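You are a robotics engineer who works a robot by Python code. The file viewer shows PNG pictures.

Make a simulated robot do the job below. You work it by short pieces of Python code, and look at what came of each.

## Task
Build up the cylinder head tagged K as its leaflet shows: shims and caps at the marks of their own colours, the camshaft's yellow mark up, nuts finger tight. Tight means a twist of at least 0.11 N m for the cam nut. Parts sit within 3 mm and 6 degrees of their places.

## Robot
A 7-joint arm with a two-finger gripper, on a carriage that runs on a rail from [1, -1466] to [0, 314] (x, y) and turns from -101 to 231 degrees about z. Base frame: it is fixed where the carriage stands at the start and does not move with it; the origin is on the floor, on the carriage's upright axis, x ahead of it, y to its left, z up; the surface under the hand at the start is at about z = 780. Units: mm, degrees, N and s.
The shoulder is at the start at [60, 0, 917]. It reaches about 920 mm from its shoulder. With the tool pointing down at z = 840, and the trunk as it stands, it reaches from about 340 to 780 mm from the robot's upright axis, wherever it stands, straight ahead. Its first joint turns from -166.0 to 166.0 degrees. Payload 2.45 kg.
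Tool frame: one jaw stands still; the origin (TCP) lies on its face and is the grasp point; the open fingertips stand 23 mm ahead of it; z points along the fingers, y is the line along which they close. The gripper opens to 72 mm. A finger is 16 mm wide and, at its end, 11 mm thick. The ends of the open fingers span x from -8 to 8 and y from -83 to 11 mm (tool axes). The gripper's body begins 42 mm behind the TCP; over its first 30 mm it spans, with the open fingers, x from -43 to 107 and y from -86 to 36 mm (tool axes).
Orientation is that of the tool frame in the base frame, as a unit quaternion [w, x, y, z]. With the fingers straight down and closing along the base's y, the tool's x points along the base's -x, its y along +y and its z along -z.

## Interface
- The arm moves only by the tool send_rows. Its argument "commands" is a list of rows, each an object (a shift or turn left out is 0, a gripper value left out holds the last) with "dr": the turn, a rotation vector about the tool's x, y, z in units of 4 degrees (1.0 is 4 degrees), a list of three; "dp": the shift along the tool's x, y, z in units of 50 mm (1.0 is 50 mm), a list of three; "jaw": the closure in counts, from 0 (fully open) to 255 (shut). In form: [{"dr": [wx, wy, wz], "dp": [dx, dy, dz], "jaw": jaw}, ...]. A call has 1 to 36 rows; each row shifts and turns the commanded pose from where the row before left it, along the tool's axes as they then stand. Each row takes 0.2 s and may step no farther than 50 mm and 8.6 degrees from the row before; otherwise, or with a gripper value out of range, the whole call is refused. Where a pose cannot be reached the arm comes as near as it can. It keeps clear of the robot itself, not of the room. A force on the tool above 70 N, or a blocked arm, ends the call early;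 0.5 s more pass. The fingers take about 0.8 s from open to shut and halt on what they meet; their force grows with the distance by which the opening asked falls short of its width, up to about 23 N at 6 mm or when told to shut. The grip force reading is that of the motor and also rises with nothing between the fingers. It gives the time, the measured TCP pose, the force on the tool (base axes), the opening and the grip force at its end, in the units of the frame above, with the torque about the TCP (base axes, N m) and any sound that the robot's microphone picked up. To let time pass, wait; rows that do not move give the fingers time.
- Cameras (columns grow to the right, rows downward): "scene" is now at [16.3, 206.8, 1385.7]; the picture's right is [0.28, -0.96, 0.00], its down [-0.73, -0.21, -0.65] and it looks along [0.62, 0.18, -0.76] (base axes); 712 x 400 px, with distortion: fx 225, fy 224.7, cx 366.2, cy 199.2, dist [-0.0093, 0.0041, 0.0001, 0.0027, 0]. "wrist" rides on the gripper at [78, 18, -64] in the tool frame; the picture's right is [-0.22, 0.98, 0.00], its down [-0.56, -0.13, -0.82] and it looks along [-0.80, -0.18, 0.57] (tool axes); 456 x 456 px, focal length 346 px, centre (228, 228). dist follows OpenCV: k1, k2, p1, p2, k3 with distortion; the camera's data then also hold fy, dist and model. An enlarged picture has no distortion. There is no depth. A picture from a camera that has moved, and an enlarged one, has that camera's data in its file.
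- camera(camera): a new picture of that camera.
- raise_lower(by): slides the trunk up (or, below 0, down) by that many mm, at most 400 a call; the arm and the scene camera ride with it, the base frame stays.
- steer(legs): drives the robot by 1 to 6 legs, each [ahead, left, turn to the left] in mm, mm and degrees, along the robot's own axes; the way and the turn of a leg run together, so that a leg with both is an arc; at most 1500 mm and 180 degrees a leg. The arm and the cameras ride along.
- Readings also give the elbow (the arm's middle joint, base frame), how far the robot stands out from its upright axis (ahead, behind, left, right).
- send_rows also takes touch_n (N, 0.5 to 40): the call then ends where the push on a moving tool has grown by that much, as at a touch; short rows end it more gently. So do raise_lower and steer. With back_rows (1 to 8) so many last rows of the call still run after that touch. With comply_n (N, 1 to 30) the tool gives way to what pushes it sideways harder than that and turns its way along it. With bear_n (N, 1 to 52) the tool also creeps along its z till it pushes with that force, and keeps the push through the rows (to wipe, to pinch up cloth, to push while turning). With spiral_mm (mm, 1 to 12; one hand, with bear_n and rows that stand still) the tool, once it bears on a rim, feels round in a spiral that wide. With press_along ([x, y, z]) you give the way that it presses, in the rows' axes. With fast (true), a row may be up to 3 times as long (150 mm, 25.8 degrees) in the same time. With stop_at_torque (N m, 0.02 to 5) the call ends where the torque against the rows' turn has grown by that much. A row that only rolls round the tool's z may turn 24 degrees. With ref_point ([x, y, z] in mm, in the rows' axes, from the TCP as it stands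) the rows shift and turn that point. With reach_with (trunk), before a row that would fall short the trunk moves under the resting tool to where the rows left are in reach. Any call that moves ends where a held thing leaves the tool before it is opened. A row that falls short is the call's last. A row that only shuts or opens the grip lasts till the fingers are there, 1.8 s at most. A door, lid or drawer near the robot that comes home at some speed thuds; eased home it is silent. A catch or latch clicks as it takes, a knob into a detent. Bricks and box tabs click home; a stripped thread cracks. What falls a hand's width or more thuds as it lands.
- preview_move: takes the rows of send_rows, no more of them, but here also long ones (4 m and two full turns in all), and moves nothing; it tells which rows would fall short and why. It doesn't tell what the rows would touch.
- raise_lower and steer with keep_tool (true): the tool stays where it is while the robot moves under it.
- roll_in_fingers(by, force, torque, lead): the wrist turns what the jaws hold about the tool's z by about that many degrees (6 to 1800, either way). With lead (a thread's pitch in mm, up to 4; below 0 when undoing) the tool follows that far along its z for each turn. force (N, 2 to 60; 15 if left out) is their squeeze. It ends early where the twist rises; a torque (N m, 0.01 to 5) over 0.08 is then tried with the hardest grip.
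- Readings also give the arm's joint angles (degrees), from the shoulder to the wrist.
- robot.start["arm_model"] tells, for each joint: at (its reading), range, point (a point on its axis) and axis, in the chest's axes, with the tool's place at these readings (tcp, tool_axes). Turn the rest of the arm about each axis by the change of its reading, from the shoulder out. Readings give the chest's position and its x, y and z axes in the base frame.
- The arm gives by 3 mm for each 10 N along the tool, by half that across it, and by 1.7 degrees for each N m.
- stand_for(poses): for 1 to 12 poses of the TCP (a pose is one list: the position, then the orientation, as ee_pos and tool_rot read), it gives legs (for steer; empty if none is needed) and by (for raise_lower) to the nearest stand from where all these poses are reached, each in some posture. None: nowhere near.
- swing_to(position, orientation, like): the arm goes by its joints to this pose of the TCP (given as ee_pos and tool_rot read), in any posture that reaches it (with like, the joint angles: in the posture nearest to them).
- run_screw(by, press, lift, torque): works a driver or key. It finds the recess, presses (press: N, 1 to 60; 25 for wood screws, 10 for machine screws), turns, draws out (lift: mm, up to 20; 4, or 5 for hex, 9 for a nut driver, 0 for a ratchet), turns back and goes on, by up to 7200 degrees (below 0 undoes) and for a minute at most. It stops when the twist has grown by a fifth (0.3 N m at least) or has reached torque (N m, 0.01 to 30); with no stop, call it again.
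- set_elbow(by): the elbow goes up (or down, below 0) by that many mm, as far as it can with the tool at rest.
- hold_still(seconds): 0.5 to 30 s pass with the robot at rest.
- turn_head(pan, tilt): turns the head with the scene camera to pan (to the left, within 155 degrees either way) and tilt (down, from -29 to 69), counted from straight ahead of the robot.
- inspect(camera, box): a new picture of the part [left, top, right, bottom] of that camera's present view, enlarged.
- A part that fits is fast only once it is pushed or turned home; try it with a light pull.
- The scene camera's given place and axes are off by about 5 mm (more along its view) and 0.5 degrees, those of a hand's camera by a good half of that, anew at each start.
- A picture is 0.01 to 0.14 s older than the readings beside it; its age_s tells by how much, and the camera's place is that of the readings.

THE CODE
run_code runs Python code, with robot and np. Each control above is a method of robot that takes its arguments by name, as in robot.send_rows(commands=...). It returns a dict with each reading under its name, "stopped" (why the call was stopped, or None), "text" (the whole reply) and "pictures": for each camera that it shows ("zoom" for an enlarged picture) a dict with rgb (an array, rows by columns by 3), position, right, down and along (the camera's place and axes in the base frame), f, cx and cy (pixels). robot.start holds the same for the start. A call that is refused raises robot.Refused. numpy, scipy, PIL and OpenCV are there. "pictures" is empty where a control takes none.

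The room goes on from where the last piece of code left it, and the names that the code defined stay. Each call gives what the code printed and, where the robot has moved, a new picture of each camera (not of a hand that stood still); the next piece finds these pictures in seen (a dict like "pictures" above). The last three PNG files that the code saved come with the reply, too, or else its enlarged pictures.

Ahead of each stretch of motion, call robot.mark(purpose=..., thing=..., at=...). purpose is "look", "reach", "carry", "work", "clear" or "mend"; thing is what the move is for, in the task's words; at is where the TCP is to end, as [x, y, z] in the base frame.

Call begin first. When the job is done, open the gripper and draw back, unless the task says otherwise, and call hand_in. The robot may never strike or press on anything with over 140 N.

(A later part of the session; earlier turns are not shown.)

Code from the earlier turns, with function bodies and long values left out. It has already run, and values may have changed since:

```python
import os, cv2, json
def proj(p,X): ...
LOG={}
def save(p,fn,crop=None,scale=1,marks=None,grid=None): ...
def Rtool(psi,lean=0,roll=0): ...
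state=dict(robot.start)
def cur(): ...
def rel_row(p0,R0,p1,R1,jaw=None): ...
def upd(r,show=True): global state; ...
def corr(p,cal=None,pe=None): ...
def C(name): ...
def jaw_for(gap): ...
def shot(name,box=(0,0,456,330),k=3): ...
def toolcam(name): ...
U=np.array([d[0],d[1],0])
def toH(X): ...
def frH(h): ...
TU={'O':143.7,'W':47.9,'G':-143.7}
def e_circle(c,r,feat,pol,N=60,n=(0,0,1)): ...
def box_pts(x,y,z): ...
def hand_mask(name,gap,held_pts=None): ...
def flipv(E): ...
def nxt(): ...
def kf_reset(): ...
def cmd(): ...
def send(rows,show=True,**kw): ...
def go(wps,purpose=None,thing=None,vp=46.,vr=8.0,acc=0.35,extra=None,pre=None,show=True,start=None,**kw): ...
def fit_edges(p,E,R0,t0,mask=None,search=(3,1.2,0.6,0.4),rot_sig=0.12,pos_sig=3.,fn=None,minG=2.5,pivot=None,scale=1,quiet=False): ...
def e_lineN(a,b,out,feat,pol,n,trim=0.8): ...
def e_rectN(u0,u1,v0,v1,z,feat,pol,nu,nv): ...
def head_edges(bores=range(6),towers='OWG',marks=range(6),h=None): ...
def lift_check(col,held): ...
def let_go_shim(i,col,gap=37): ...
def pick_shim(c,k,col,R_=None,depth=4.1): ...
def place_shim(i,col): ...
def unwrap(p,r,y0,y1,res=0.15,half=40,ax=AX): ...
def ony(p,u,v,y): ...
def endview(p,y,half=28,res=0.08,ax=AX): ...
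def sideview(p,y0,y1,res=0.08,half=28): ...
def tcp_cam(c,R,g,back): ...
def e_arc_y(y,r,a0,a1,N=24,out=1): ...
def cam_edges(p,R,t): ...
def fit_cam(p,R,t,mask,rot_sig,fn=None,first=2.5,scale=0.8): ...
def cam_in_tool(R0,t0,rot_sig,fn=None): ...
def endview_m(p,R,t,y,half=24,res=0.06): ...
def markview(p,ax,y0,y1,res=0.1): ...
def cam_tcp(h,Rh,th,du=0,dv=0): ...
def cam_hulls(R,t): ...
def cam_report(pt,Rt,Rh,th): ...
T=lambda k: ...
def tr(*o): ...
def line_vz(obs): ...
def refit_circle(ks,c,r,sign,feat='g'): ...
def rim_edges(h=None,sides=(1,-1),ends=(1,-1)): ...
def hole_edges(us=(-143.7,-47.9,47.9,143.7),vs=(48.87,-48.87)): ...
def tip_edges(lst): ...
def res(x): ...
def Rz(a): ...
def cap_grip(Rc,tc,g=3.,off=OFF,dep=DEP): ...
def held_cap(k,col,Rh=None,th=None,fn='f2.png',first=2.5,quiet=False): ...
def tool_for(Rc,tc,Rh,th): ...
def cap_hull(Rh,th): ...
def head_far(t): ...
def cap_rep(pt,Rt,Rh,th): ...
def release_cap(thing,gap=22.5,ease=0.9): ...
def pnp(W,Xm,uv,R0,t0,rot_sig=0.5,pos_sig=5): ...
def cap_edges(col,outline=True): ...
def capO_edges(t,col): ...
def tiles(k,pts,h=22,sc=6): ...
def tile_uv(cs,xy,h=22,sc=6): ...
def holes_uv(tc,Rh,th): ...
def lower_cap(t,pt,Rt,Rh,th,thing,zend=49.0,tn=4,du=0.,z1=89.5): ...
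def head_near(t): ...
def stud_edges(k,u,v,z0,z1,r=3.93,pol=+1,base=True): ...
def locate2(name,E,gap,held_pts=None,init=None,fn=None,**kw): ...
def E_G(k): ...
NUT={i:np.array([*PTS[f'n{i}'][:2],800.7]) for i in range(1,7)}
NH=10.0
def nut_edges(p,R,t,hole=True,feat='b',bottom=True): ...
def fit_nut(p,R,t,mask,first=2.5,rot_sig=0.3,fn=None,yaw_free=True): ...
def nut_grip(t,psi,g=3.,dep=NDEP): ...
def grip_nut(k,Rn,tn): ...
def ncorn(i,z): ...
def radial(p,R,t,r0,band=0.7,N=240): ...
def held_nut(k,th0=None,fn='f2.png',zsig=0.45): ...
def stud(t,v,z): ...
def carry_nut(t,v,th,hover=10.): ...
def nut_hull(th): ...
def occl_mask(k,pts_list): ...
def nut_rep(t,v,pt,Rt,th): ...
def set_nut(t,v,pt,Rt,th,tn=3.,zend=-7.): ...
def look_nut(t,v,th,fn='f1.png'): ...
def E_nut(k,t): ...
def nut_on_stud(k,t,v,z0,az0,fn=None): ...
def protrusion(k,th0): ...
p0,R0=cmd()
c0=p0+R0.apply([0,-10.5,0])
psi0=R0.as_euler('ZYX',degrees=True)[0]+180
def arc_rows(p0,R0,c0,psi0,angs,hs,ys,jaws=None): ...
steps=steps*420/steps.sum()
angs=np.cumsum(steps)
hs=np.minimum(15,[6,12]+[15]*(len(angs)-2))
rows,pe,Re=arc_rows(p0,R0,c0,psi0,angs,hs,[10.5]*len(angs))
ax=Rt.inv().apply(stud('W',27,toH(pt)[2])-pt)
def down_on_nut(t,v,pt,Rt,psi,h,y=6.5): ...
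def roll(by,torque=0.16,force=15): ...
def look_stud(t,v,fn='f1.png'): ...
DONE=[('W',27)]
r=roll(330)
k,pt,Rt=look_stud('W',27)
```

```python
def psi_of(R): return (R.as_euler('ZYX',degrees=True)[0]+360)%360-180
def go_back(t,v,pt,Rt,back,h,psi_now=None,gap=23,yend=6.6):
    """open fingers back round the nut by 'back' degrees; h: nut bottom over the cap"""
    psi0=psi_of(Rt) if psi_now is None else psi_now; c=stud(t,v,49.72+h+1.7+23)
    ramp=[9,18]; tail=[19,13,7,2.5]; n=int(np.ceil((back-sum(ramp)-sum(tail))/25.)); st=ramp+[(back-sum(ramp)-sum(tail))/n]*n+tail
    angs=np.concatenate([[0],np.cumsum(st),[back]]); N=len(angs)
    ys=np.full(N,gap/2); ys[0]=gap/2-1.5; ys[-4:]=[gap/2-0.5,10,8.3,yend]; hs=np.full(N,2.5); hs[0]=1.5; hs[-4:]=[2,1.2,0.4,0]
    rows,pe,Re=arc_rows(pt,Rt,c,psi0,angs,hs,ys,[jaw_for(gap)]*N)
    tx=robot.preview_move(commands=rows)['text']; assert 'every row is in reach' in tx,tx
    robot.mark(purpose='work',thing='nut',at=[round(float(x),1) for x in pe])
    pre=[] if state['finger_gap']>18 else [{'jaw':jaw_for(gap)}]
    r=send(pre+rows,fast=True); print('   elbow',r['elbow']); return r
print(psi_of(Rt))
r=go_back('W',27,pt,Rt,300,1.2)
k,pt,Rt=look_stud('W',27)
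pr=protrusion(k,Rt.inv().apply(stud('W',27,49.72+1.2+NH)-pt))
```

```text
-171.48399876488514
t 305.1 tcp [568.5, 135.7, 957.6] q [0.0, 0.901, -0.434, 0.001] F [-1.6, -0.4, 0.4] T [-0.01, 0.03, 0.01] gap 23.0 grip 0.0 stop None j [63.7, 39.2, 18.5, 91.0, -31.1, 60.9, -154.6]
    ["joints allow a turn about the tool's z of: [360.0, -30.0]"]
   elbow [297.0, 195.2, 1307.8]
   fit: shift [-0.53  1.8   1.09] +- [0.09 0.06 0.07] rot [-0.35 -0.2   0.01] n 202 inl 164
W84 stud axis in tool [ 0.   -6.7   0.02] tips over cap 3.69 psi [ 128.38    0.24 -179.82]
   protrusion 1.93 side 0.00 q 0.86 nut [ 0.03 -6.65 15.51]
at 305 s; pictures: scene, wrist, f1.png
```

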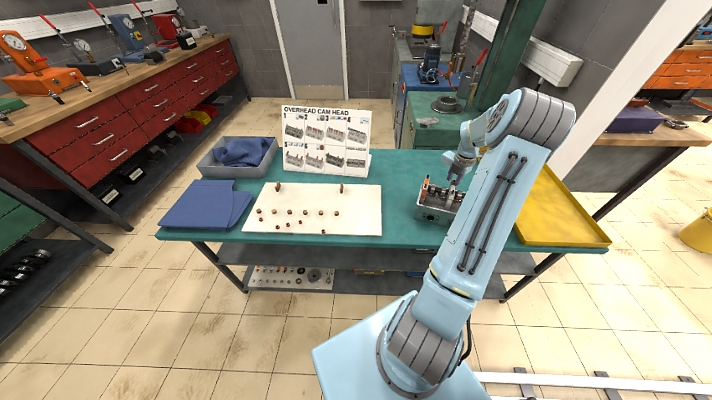

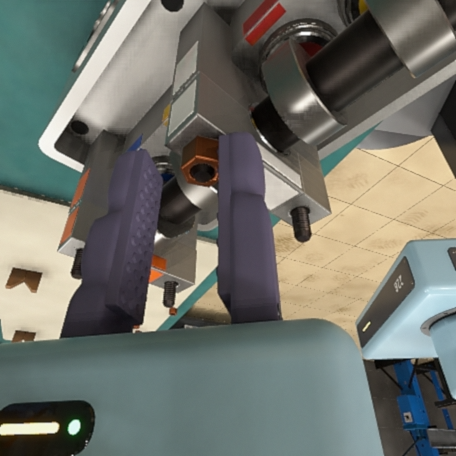

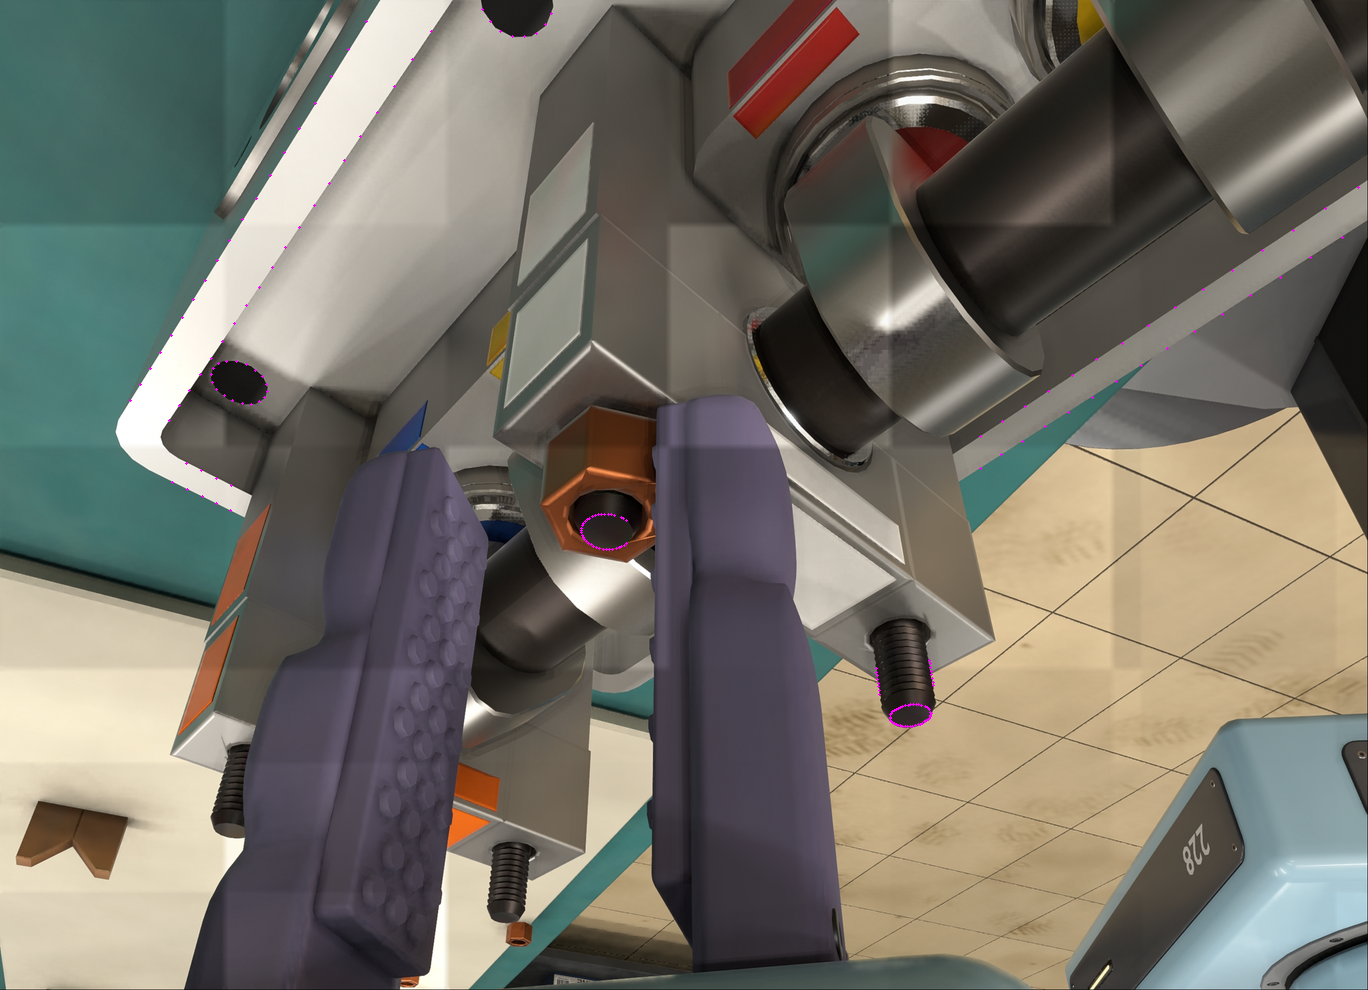

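```python
def twist(r=None):
    r=r or state; p,R=cur(); F=np.array(r['force']); Tq=np.array(r['wrist_torque']); a=R.apply([0,-6.25,0])
    return float((Tq-np.cross(a,F)/1000)[2])
def turn(steps,tq=0.12,y=-6.25,show=True):
    rows=[{'dr':[0,0,a/4],'dp':[0,0,1.25*a/360/50]} for a in steps]; R0=cur()[1]
    r=upd(robot.send_rows(commands=rows,ref_point=[0,y,0],stop_at_torque=tq),show); kf_reset()
    print('   twist %.3f'%twist(),'psi %.1f -> %.1f'%(psi_of(R0),psi_of(cur()[1])),'elbow',r['elbow']); return r
def close_on(t,v,pt,Rt,h):
    ax=Rt.inv().apply(stud(t,v,toH(pt)[2])-pt); dz=toH(pt)[2]-23-49.72-h-1.7
    robot.mark(purpose='work',thing='nut',at=[round(float(x),1) for x in stud(t,v,49.72+24.7)])
    return send([{'dp':[ax[0]/50,(ax[1]+6.3)/50,dz/50],'jaw':jaw_for(15)},{'jaw':255}])
r=close_on('W',27,pt,Rt,1.25)
r=turn([4]+[8.5]*35,tq=0.1)
k,pt,Rt=look_stud('W',27)
pr=protrusion(k,Rt.inv().apply(stud('W',27,49.72+0.2+NH)-pt))
```

```text
t 306.1 tcp [569.9, 133.6, 958.5] q [0.002, 0.9, -0.436, 0.0] F [-2.5, -1.5, 0.4] T [-0.02, -0.01, 0.02] gap 12.3 grip 22.7 stop None j [63.5, 39.4, 18.4, 90.8, -31.3, 61.1, -154.5]
    ["joints allow a turn about the tool's z of: [360.0, -30.0]"]
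t 313.7 tcp [575.4, 133.5, 955.7] q [-0.002, 0.998, 0.06, 0.0] F [-2.7, -1.6, 0.7] T [-0.02, 0.0, 0.03] gap 12.3 grip 22.9 stop None j [16.7, 55.3, -63.1, 89.5, 29.0, 81.2, 89.9]
    ["joints allow a turn about the tool's z of: [140.0, -330.0]"]
   twist 0.012 psi 128.3 -> -173.1 elbow [397.2, 385.7, 1233.0]
   fit: shift [0.74 0.89 0.14] +- [0.42 0.29 0.17] rot [ 0.13 -0.13 -0.09] n 45 inl 40
W85 stud axis in tool [ 0.19 -6.14  0.01] tips over cap 1.74 psi [ 186.89    0.05 -179.95]
   protrusion 2.98 side 0.05 q 0.79 nut [ 0.16 -6.03 14.55]
at 314 s; pictures: scene, wrist, f1.png
```

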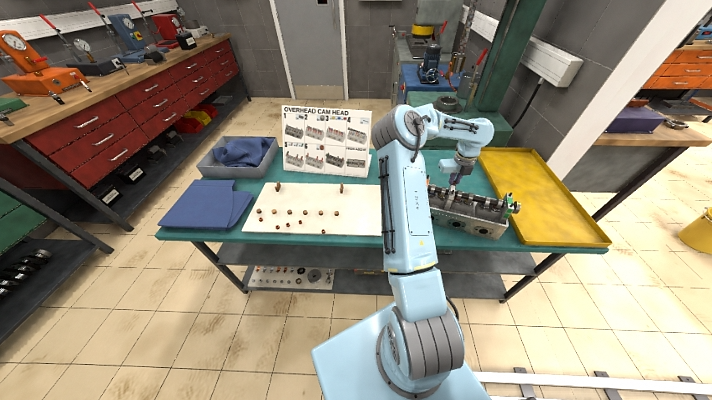

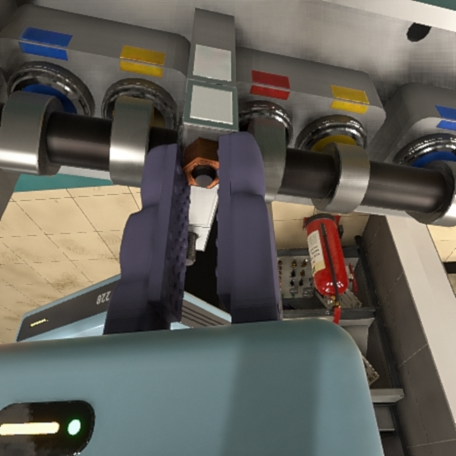

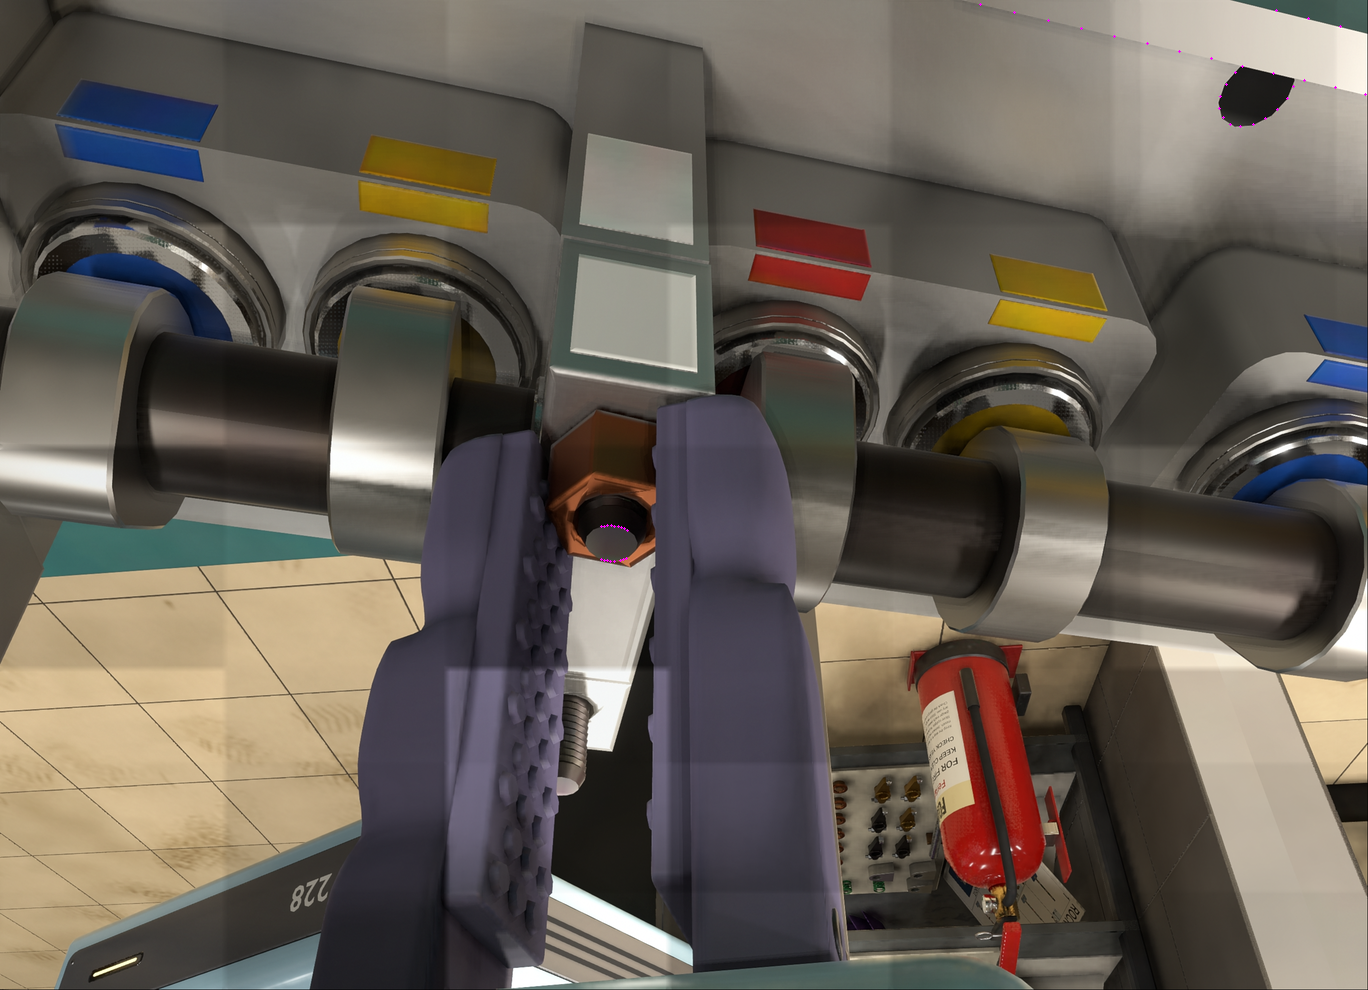

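```python
r=turn([4.5]*24,tq=0.13)
k=nxt(); shot(k,(110,60,300,250),k=6); pr=protrusion(k,[0.1,-6.1,14.6])
print([robot.camera(camera='wrist').get('wrist_torque') for i in range(3)])
```

```text
t 318.9 tcp [568.7, 140.0, 955.4] q [0.001, -0.634, 0.773, 0.001] F [-4.2, -2.5, 0.6] T [0.0, 0.05, -0.01] gap 12.1 grip 22.9 stop None j [10.9, 81.3, -98.8, 91.5, 38.7, 122.4, 165.4]
    ["joints allow a turn about the tool's z of: [40.0, -360.0]"]
   twist 0.010 psi -173.1 -> 78.7 elbow [441.5, 434.8, 1082.7]
   protrusion 3.30 side 0.09 q 0.84 nut [ 0.18 -6.08 14.6 ]
[None, None, None]
at 319 s; pictures: scene, wrist, 1616_zoom.png, 1617_zoom.png, 1618_zoom.png
```

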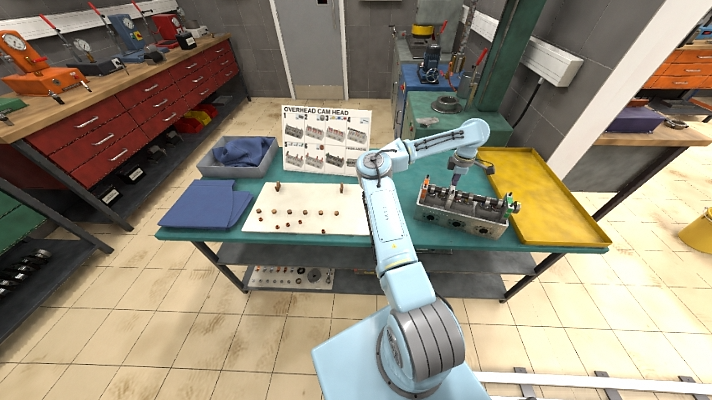

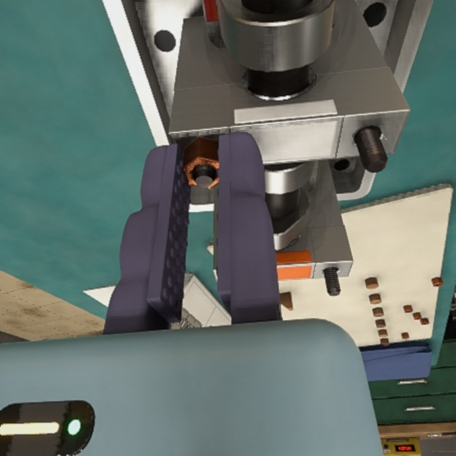

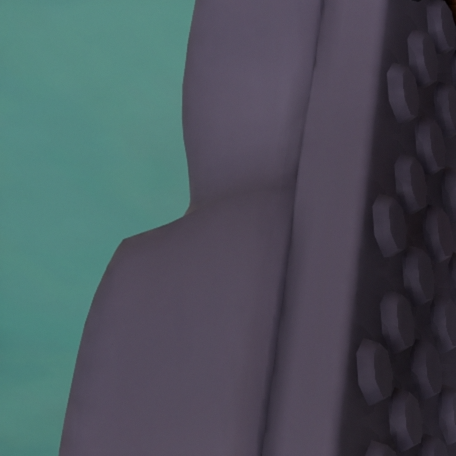

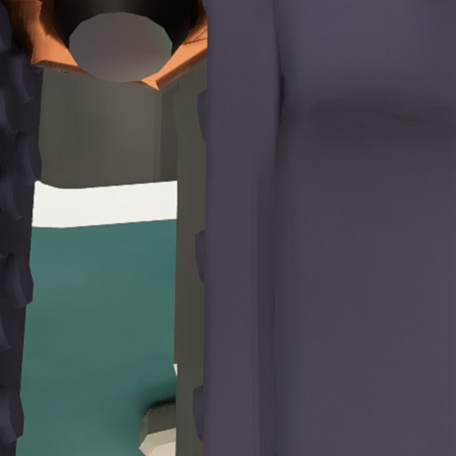

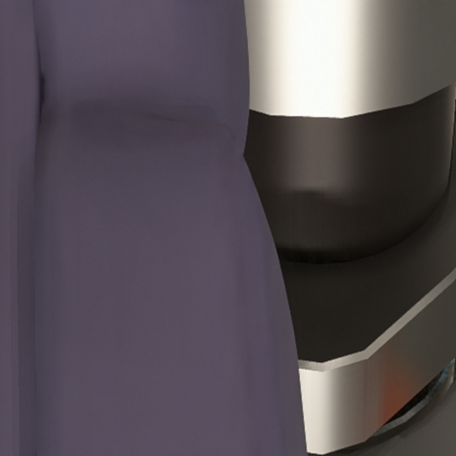

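```python
k,pt,Rt=look_stud('W',27,fn=None)
W=T(k); z=nut_on_stud(k,'W',27,0.,psi_of(Rt),'f2.png')
E=e_rectN(47.9-8.9,47.9+8.9,-37.9,37.9,49.72,'g',0,20,60)+e_rectN(47.9-7.5,47.9+7.5,-16.2,16.2,49.87,'g',0,14,30)+e_lineN((38.9,-38,25.72),(38.9,38,25.72),(1,0,0),'g',0,50)
save(W,'f1.png',crop=(950,450,2500,1250),scale=0.9,marks=proj(W,frH(np.array([e[0] for e in E]))))
```

```text
fit: shift [ 1.14  0.6  -0.64] +- [0.1  0.1  0.06] rot [-0.24 -0.05 -0.03] n 157 inl 138
W87 stud axis in tool [-0.61 -6.02 -0.01] tips over cap 2.12 psi [ 78.78   0.45 179.9 ]
   nut bottom over cap -0.17 side 0.15
at 319 s; pictures: f2.png, f1.png
```

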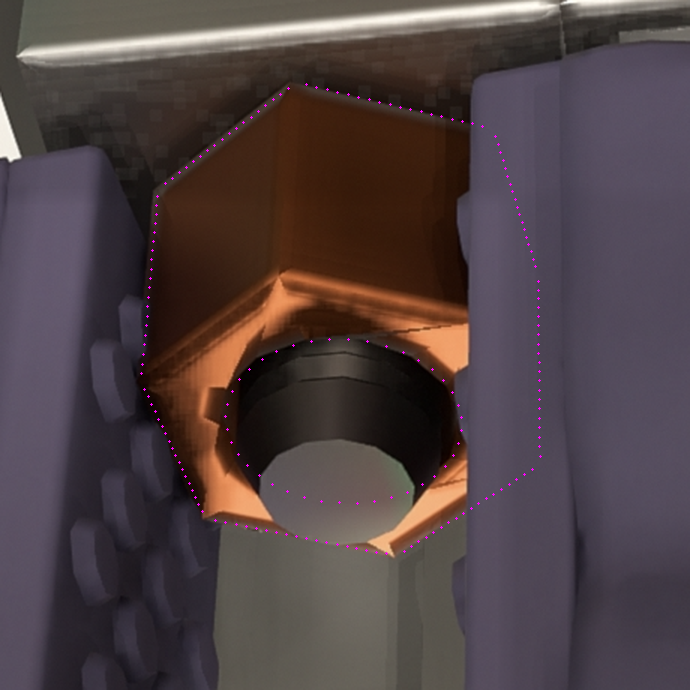

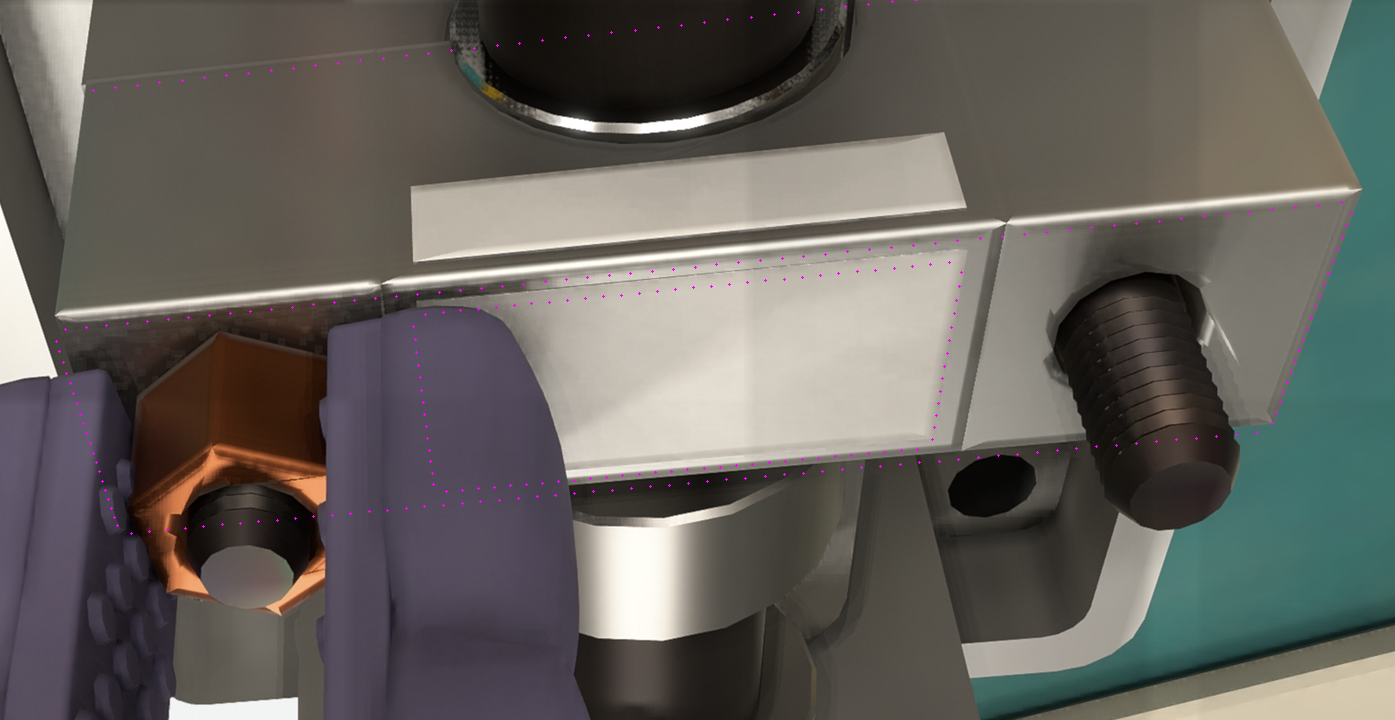

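```python
def unloaded(pt):
    F=np.array(state.get('mean force') or state['force'],float); F=np.array([F[0]/6.7,F[1]/6.7,F[2]/3.3]); return pt-F*(np.linalg.norm(state['force'])>1.5)
def E_nut(k,t):
    W=corr(LOG[k]); E=rim_edges()+hole_edges()
    occ=[box_pts((TU[q]-10.5,TU[q]+10.5),(-39.5,39.5),(-30,51)) for q in 'OWG']+[box_pts((-180,156),(-23,23),(-5,48))]+[box_pts((TU[q]-8,TU[q]+8),(w-8,w+8),(49,63)) for q in 'OWG' for w in (27,-27)]
    m=occl_mask(k,occ); X=frH(np.array([e[0] for e in E])); dep=(X-W['position'])@W['along']; uv=np.clip(proj(W,X),0,np.array(m.shape[::-1])-1).astype(int)
    E=[e for e,a,d in zip(E,uv,dep) if d>20 and not m[a[1],a[0]]][::2]
    for v in (27,-27):
        E+=e_circle((TU[t],v,62.9),2.78,'g',0,N=48)
        if (t,v) not in DONE: E+=stud_edges(k,TU[t],v,54,59,r=3.76,pol=+1,base=False)
    if toH(W['position'])[1]>60: E+=flipv(flipv(head_edges(bores=[],towers='',marks=range(6))))
    return E
r=go_back('W',27,unloaded(pt),Rt,360,-0.2)
k,pt,Rt=look_stud('W',27,fn=None)
r=close_on('W',27,unloaded(pt),Rt,-0.2)
r=turn([3]+[6]*35,tq=0.12)
k=nxt(); shot(k,(110,60,300,250),k=6); pr=protrusion(k,[0.1,-6.1,14.6]); save(LOG[k],'f1.png',scale=0.7)
```

```text
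t 324.1 tcp [567.9, 140.9, 957.2] q [0.0, -0.637, 0.771, -0.003] F [-0.8, 0.5, 0.4] T [0.01, -0.04, 0.05] gap 23.3 grip 0.0 stop None j [46.8, 37.7, -6.7, 91.9, -10.7, 58.8, -119.9]
    ["joints allow a turn about the tool's z of: [360.0, -80.0]"]
   elbow [317.4, 255.9, 1313.5]
   fit: shift [1.33 0.68 0.4 ] +- [0.06 0.07 0.05] rot [-0.25  0.1  -0.  ] n 188 inl 162
W88 stud axis in tool [-0.01 -6.62  0.04] tips over cap 2.98 psi [  79.05   -0.02 -179.68]
t 324.8 tcp [567.9, 140.9, 956.2] q [0.0, -0.637, 0.771, -0.004] F [1.8, 0.1, 1.2] T [0.02, 0.0, 0.05] gap 12.5 grip 22.6 stop None j [46.8, 37.8, -6.7, 92.0, -10.6, 58.7, -119.8]
    ["joints allow a turn about the tool's z of: [360.0, -80.0]"]
t 332.1 tcp [578.5, 136.8, 954.5] q [0.002, 0.848, 0.53, -0.002] F [0.9, 0.2, -0.5] T [-0.08, 0.07, -0.06] gap 12.5 grip 23.0 stop stopped in row 34: the torque grew by the amount asked; the commanded pose is now the measured one j [17.0, 54.5, -61.3, 88.8, 27.6, 79.8, 35.4]
    ["joints allow a turn about the tool's z of: [200.0, -270.0]", 'stopped in row 34: the torque grew by the amount asked; the commanded pose is now the measured one']
   twist -0.056 psi 79.1 -> -116.0 elbow [391.7, 387.1, 1236.5]
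   protrusion 4.01 side 0.01 q 0.88 nut [ 0.28 -6.1  14.6 ]
at 332 s; pictures: scene, wrist, f1.png
```

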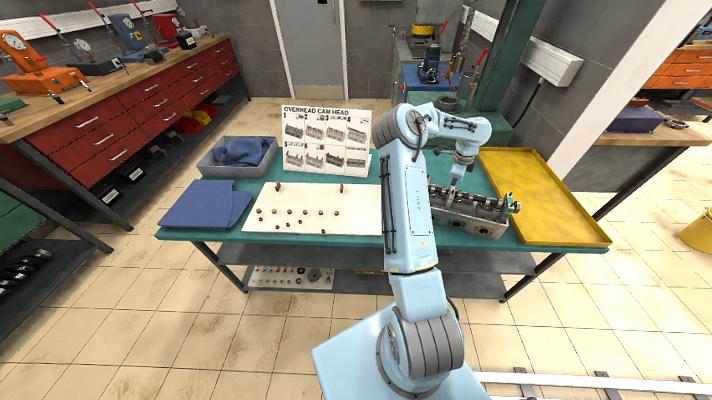

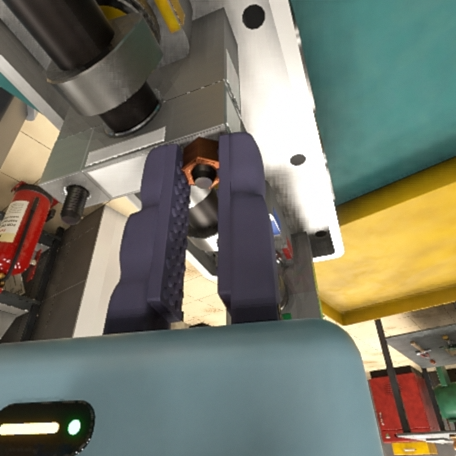

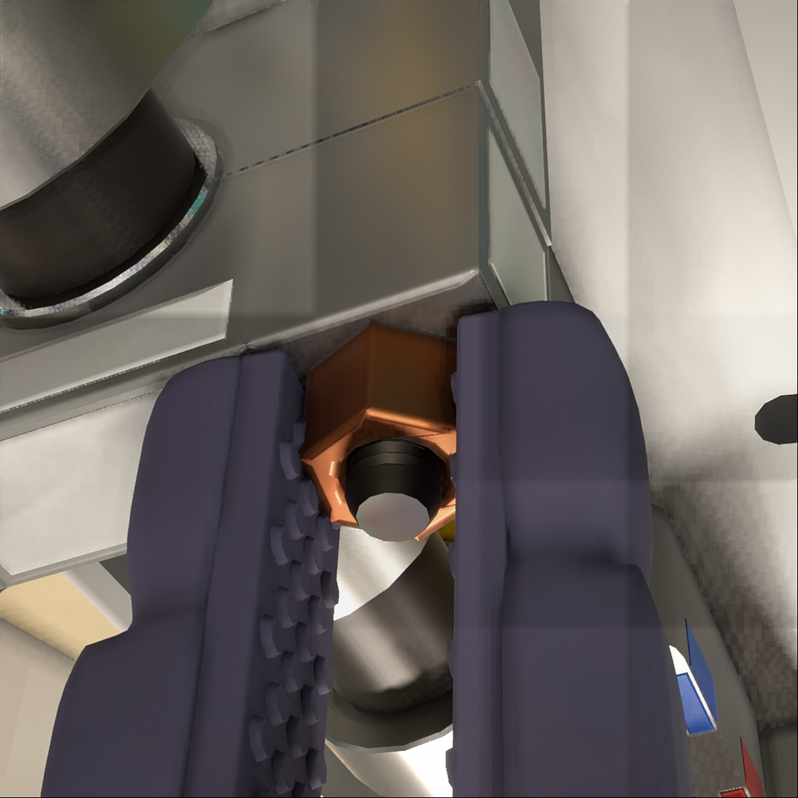

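```python
r=turn([1,1,0,0],tq=0.26)
print(r['text'])
```

```text
t 333.4 tcp [578.5, 136.7, 954.5] q [0.003, 0.855, 0.519, -0.002] F [-1.0, -0.1, 1.2] T [-0.01, 0.0, 0.06] gap 12.5 grip 23.2 stop None j [16.9, 54.7, -61.6, 88.7, 27.7, 80.1, 36.6]
    ['mean force: [-0.63, 0.11, 0.11]', "joints allow a turn about the tool's z of: [200.0, -280.0]"]
   twist 0.057 psi -116.0 -> -117.5 elbow [390.8, 388.2, 1233.9]
clock: 333.4
ee_pos: [578.5, 136.7, 954.5]
tool_rot: [0.003, 0.855, 0.519, -0.002]
force: [-1.0, -0.1, 1.2]
mean force: [-0.63, 0.11, 0.11]
wrist_torque: [-0.01, 0.0, 0.06]
finger_gap: 12.5
grip_force: 23.2
joint angles: [16.9, 54.7, -61.6, 88.7, 27.7, 80.1, 36.6]
elbow: [390.8, 388.2, 1233.9]
joints allow a turn about the tool's z of: [200.0, -280.0]
trunk travel left (down, up): [-499.0, 91.0]
robot x, y, heading: [-0.3, 314.0, 30.2]
stands out: [519.0, 1103.0, 248.0, 1776.0]
chest position: [-0.7, 309.4, 1014.8]
chest axes: [[0.864, 0.5036, 0.0], [-0.5036, 0.864, 0.0], [0.0, 0.0, 1.0]]
head pan, tilt: [-28.0, 45.9]
at 333 s; pictures: scene, wrist
```

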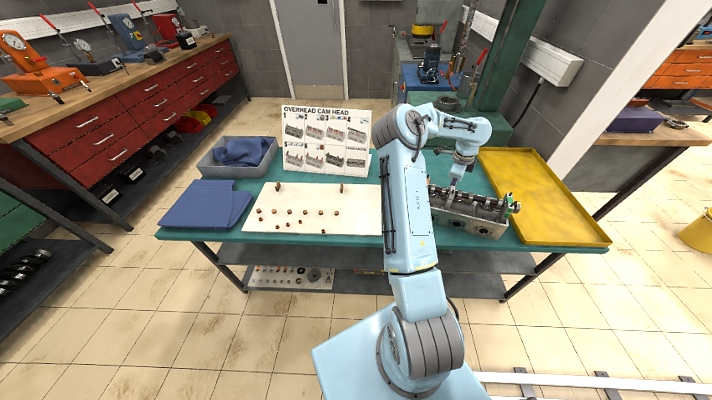

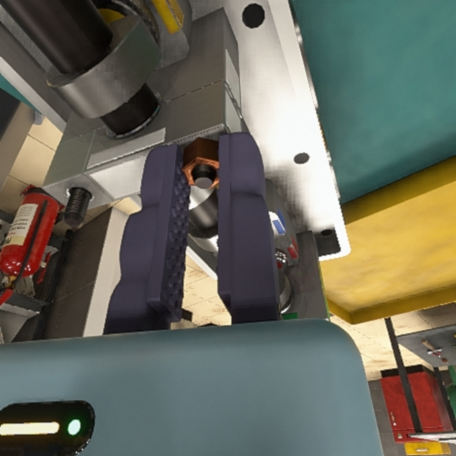

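```python
def nut_yaw(k,c):
    """the held nut's turn against the fingers, from its near vertical edge and outline"""
    tc=toolcam(k); m=np.zeros(tc['rgb'].shape[:2],np.uint8); R=Rtool(0).inv()
    cv2.fillConvexPoly(m,cv2.convexHull(np.clip(proj(tc,box_pts((-8.3,8.3),(-0.3,15),(-42,23.3))),-2e4,2e4).astype(np.int32)),1)
    E=[e for e in nut_edges(tc,R,np.array(c))]; R2,t2=fit_edges(tc,E,R,np.array(c,float),m>0,search=(0.8,0.5,0.3),rot_sig=np.array([0.3,0.3,8]),pos_sig=0.5,pivot=c,quiet=True,minG=1.0)
    print('   nut yaw in hand %.2f'%(Rtool(0)*R2).as_euler('ZYX',degrees=True)[0],t2)
r=turn([1.5,1.5,0],tq=0.26)
k=nxt(); shot(k,(110,60,300,250),k=6); nut_yaw(k,[0.28,-6.1,14.6]); save(LOG[k],'f1.png',crop=(330,380,780,830),scale=1.6)
```

```text
t 334.1 tcp [578.4, 136.4, 954.5] q [0.002, 0.867, 0.498, -0.003] F [-0.5, -0.4, 0.6] T [-0.04, 0.03, 0.23] gap 12.5 grip 22.7 stop None j [16.7, 55.1, -62.3, 88.7, 28.0, 80.7, 38.7]
    ["joints allow a turn about the tool's z of: [190.0, -280.0]"]
   twist 0.226 psi -117.5 -> -120.3 elbow [391.5, 386.6, 1231.2]
   nut yaw in hand 1.70 [-0.12 -5.99 14.8 ]
at 334 s; pictures: scene, wrist, f1.png
```

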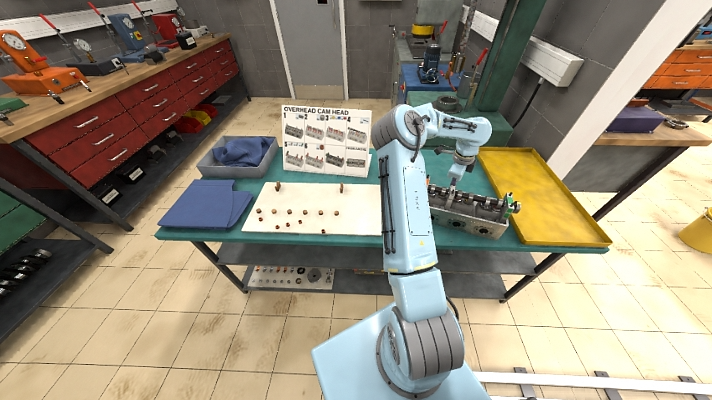

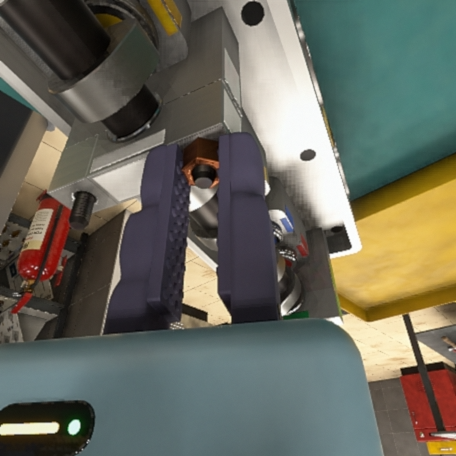

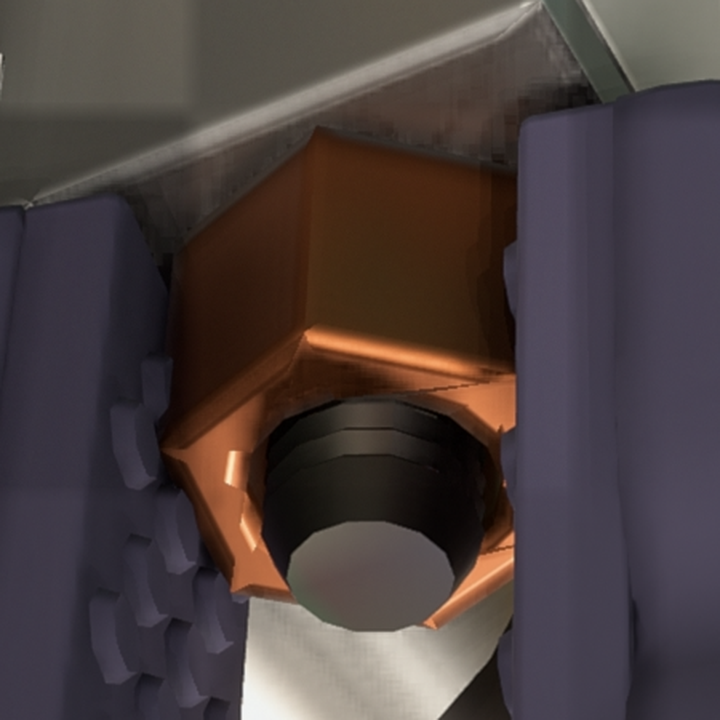

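```python
TIGHT={('W',27):0.226}
def to_nut(i,psi_now,psi_pick):
    pg,Rg=nut_grip(NUT[i],psi_pick); p0,R0=cmd()
    robot.mark(purpose='clear',thing='nut',at=[round(float(v),1) for v in p0+[0,0,20]])
    send([{'jaw':jaw_for(20)},{'dp':[0,3.0/50,-1.5/50]}],show=False)
    p0,R0=cmd(); f=lambda s:Rtool(psi_now+s*(psi_pick-psi_now))
    y1=max(p0[1]+70,300)
    wps=[(p0+[0,0,22],R0,None,6),(p0+[0,12,48],f(0.05),None,20),([0.5*(p0[0]+pg[0])+10,max(380,p0[1]+170),990],f(0.5),None,100),(pg+[0,-20,85],f(0.93),None,45),(pg+[0,0,27],Rg,None)]
    r=go(wps,'reach','nut',vr=8.5)
    k=nxt(); shot(k,(60,0,360,250),k=6); W=C(k)
    Rn,tn=fit_nut(W,Rz(psi_pick),NUT[i],hand_mask(k,20),fn='f1.png',first=3); print(k,tn,Rn.as_euler('ZYX',degrees=True))
    return k,Rn,tn
k,Rn,tn=to_nut(5,-120.3,25.)
```

```text
t 339.5 tcp [436.2, 629.6, 842.0] q [0.001, -0.214, 0.977, 0.002] F [0.8, -0.9, 0.0] T [-0.01, -0.03, -0.01] gap 20.5 grip 0.1 stop None j [-21.6, 43.4, -20.3, 111.0, 19.2, 35.4, -21.8]
    ["joints allow a turn about the tool's z of: [290.0, -220.0]"]
   rows 20 err [ 3.28  0.8  -0.1 ] rot err [ 0.25 -0.06 -0.29]
   fit: shift [-0.  0.  0.] +- [0.11 0.02 0.15] rot [0.05 0.02 0.08] n 185 inl 170
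W91 [435.94 620.12 800.45] [25.07 -0.07  0.12]
at 339 s; pictures: scene, wrist, f1.png
```

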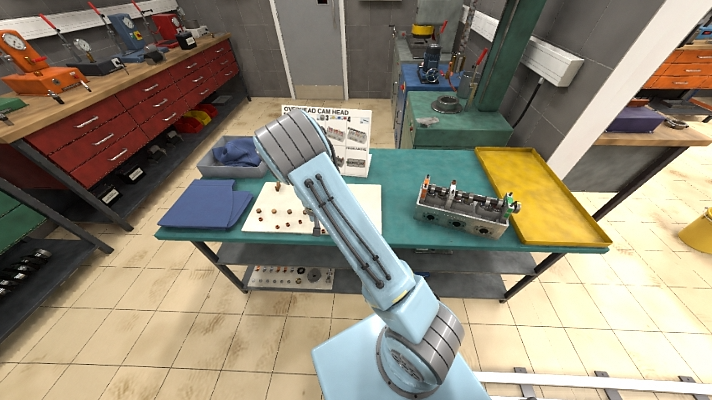

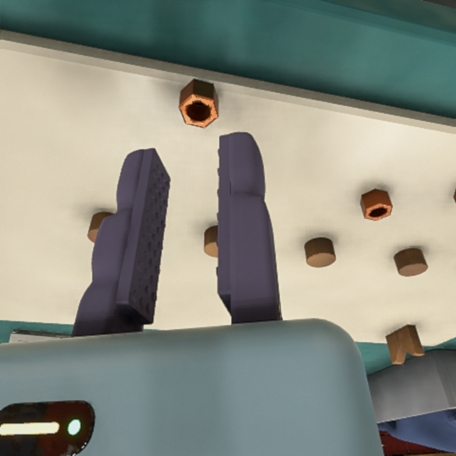

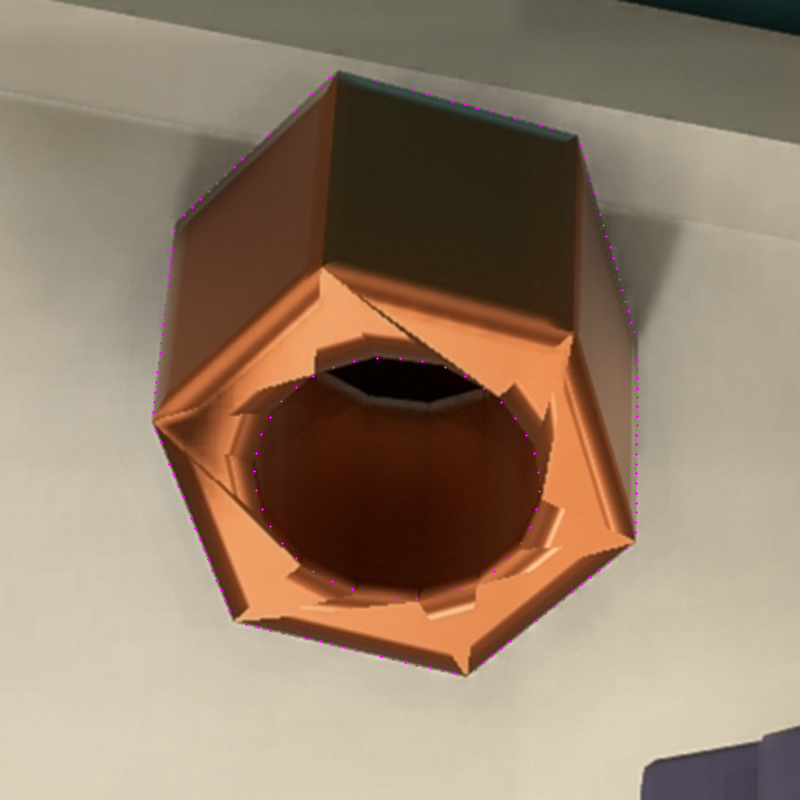

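```python
def carry_nut(t,v,th,psi0,psi1,hover=9.):
    Rp=Rtool(psi1); ph=stud(t,v,62.9+hover+NH)-Rp.apply(th); p0,R0=cmd(); f=lambda s:Rtool(psi0+s*(psi1-psi0))
    mid=np.array([0.45*p0[0]+0.55*ph[0],400,1000])
    return go([(p0+[0,0,45],R0,None,25),(mid,f(0.6),None,110),(ph+35*U+[0,0,22],f(0.97),None,35),(ph,Rp,None)],'carry','nut',vp=44,vr=8,acc=0.3,extra=[{}])
def pick_and_carry(k,Rn,tn,t,v,psi1):
    psi0=Rn.as_euler('ZYX',degrees=True)[0]
    r=grip_nut(k,Rn,tn); assert 11.8<r['finger_gap']<13.2
    k=nxt(); shot(k,(110,60,300,250),k=6); Rh,th=held_nut(k,fn='f2.png'); assert abs(th[0])<1.6 and abs(th[2]-14.4)<1.5
    carry_nut(t,v,th,psi0,psi1)
    return look_nut(t,v,th)
k,th,pt,Rt=pick_and_carry(k,Rn,tn,'W',-27,130.)
```

```text
t 341.5 tcp [431.4, 626.5, 813.1] q [-0.001, -0.218, 0.976, -0.003] F [0.6, -0.4, 0.0] T [0.03, 0.02, 0.0] gap 12.1 grip 22.9 stop None j [-20.3, 46.2, -18.2, 111.7, 21.5, 31.0, -22.1]
    ['mean force: [0.12, -0.32, 0.45]', "joints allow a turn about the tool's z of: [290.0, -220.0]"]
   rows 7 err [-1.58  0.04 -1.75] rot err [-0.36  0.04  0.11]
   held nut [-0.38 -6.23 13.7 ] depth votes [-0.02  1.02 -0.81]
t 345.6 tcp [517.2, 150.9, 976.2] q [-0.001, 0.905, -0.425, 0.002] F [-0.4, 0.4, 0.1] T [-0.01, 0.02, 0.02] gap 12.1 grip 23.6 stop None j [53.7, 30.1, 2.1, 102.1, -16.0, 55.6, -165.4]
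    ["joints allow a turn about the tool's z of: [360.0, -40.0]"]
   rows 19 err [-1.14 -0.12 -0.18] rot err [ 0.01 -0.26 -0.31]
   held nut [-0.22 -6.14 13.58] depth votes [ 0.4   0.18 -0.43]
   fit: shift [1.28 0.46 0.33] +- [0.12 0.09 0.12] rot [-0.12 -0.15  0.07] n 112 inl 104
   nut bottom - stud tip [ 0.26 -0.18  8.98] tilt [ 0.21 -0.05]
at 346 s; pictures: scene, wrist, f2.png, f1.png
```

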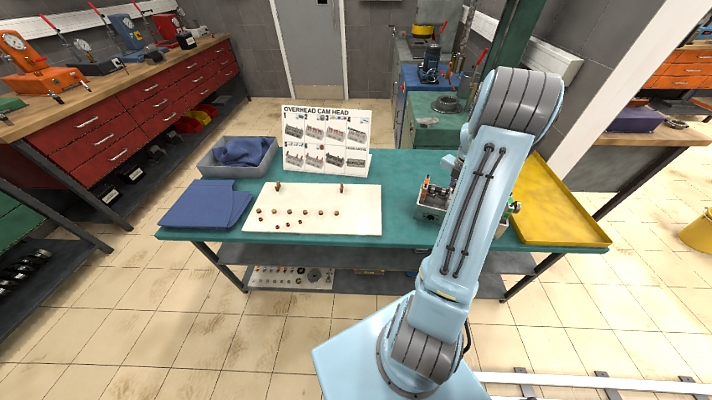

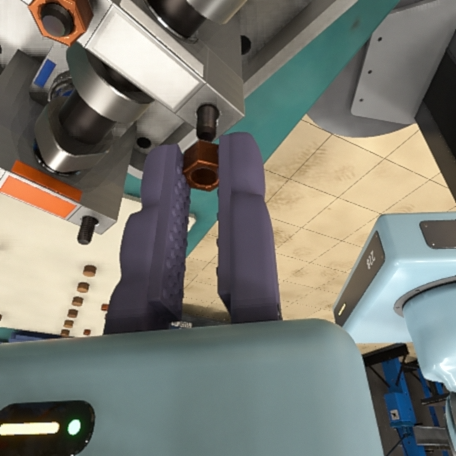

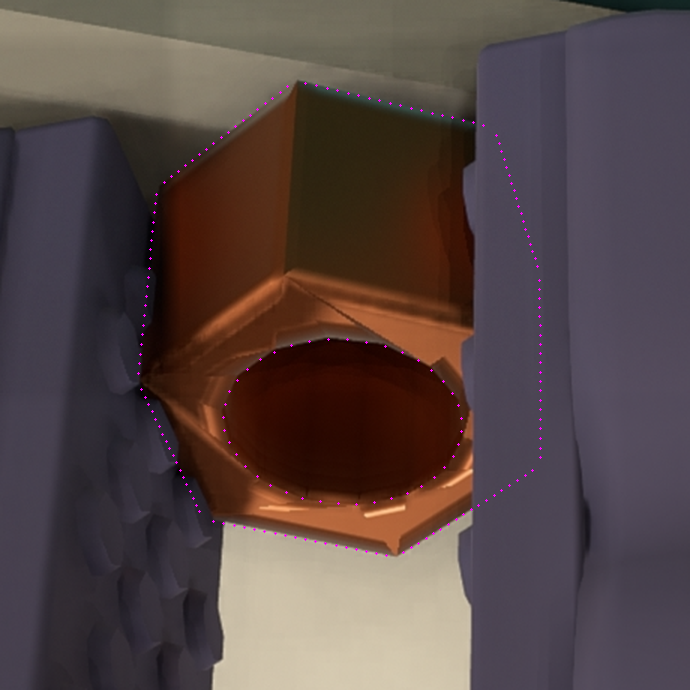

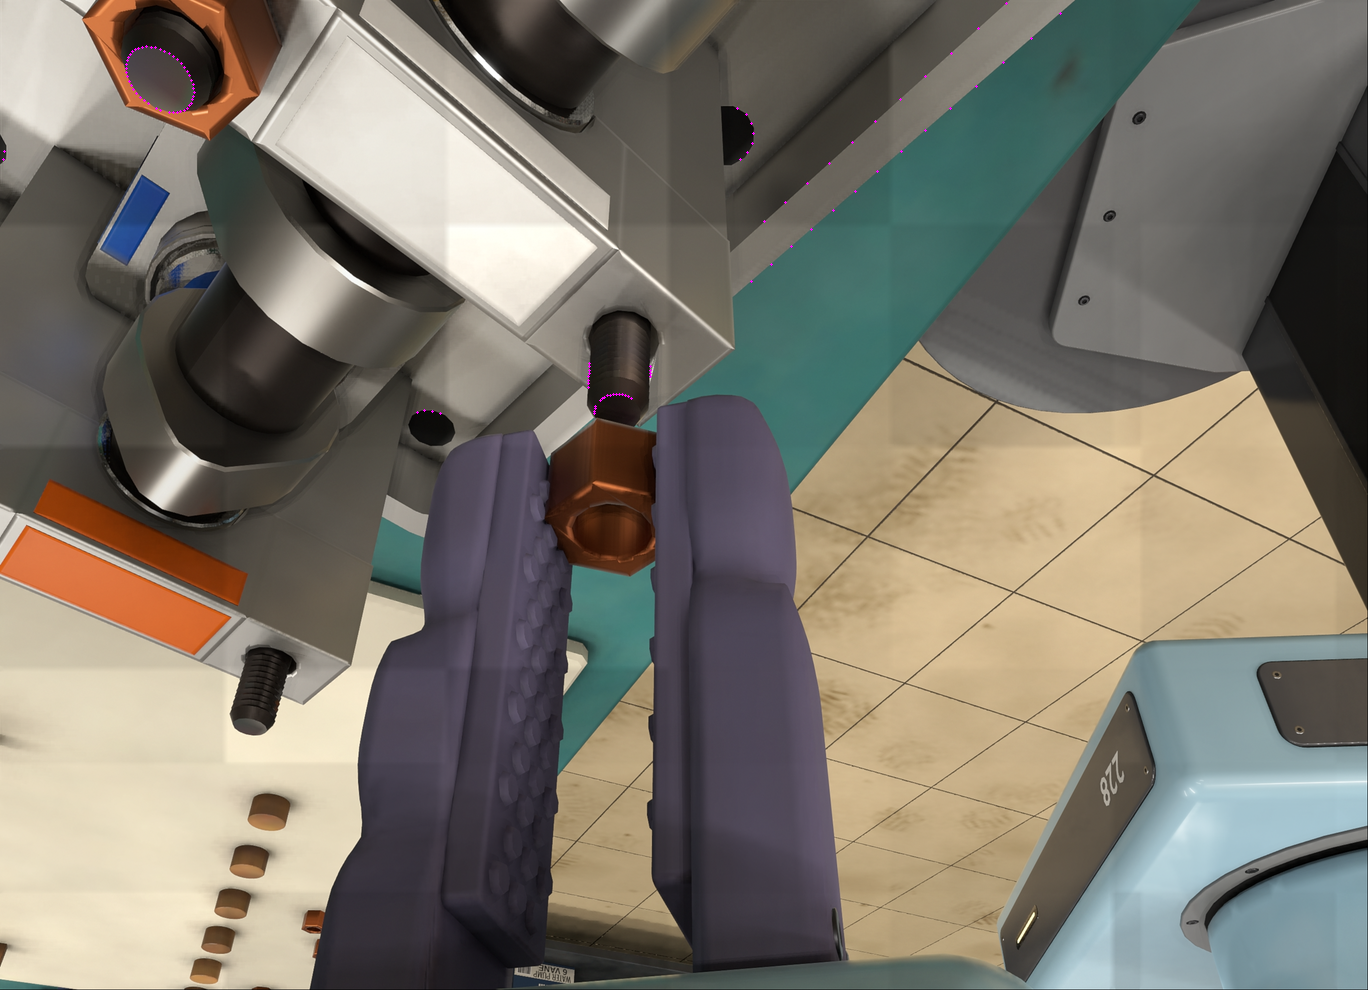

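```python
CAPZ=49.0
def set_nut(t,v,pt,Rt,th,psi,tn=3.,zend=-12.):
    Rp=Rtool(psi); P=lambda z: stud(t,v,62.9+z+NH)-Rp.apply(th)
    z0=toH(pt+Rt.apply(th+[0,0,NH]))[2]-62.9; z=z0-min(3.5,max(0.,z0-3))
    rows=[rel_row(pt,Rt,P(z),Rp)]
    while z>zend+1e-6:
        dz=min(3.2 if z>2.0 else (2.2 if z>-7.5 else 1.1),z-zend); rows.append({'dp':[0,0,dz/50]}); z-=dz
    robot.mark(purpose='carry',thing='nut',at=[round(float(x),1) for x in P(-10.3)])
    return send(rows,touch_n=tn)
r=set_nut('W',-27,pt,Rt,th,130.)
DONE.append(('W',-27))
k,pt,Rt=look_stud('W',-27); pr=protrusion(k,th)
```

```text
t 348.1 tcp [518.2, 150.4, 957.1] q [-0.002, 0.907, -0.422, 0.001] F [0.2, -0.7, 1.1] T [-0.01, 0.0, -0.02] gap 12.1 grip 22.9 stop stopped in row 10: the force on the tool changed by as much as was asked; the commanded pose now lies on the row's line, as far along as the tool got j [58.7, 32.0, 8.9, 103.1, -20.4, 52.8, -160.5]
    ["joints allow a turn about the tool's z of: [360.0, -40.0]", "stopped in row 10: the force on the tool changed by as much as was asked; the commanded pose now lies on the row's line, as far along as the tool got"]
   fit: shift [-0.47  0.69  0.34] +- [0.14 0.18 0.13] rot [-0.03 -0.3   0.06] n 100 inl 94
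W94 stud axis in tool [-0.36 -6.02  0.01] tips over cap 3.73 psi [ 130.2     0.19 -179.93]
   protrusion 0.24 side 0.02 q 0.92 nut [-0.12 -6.08 13.58]
at 348 s; pictures: scene, wrist, f1.png
```

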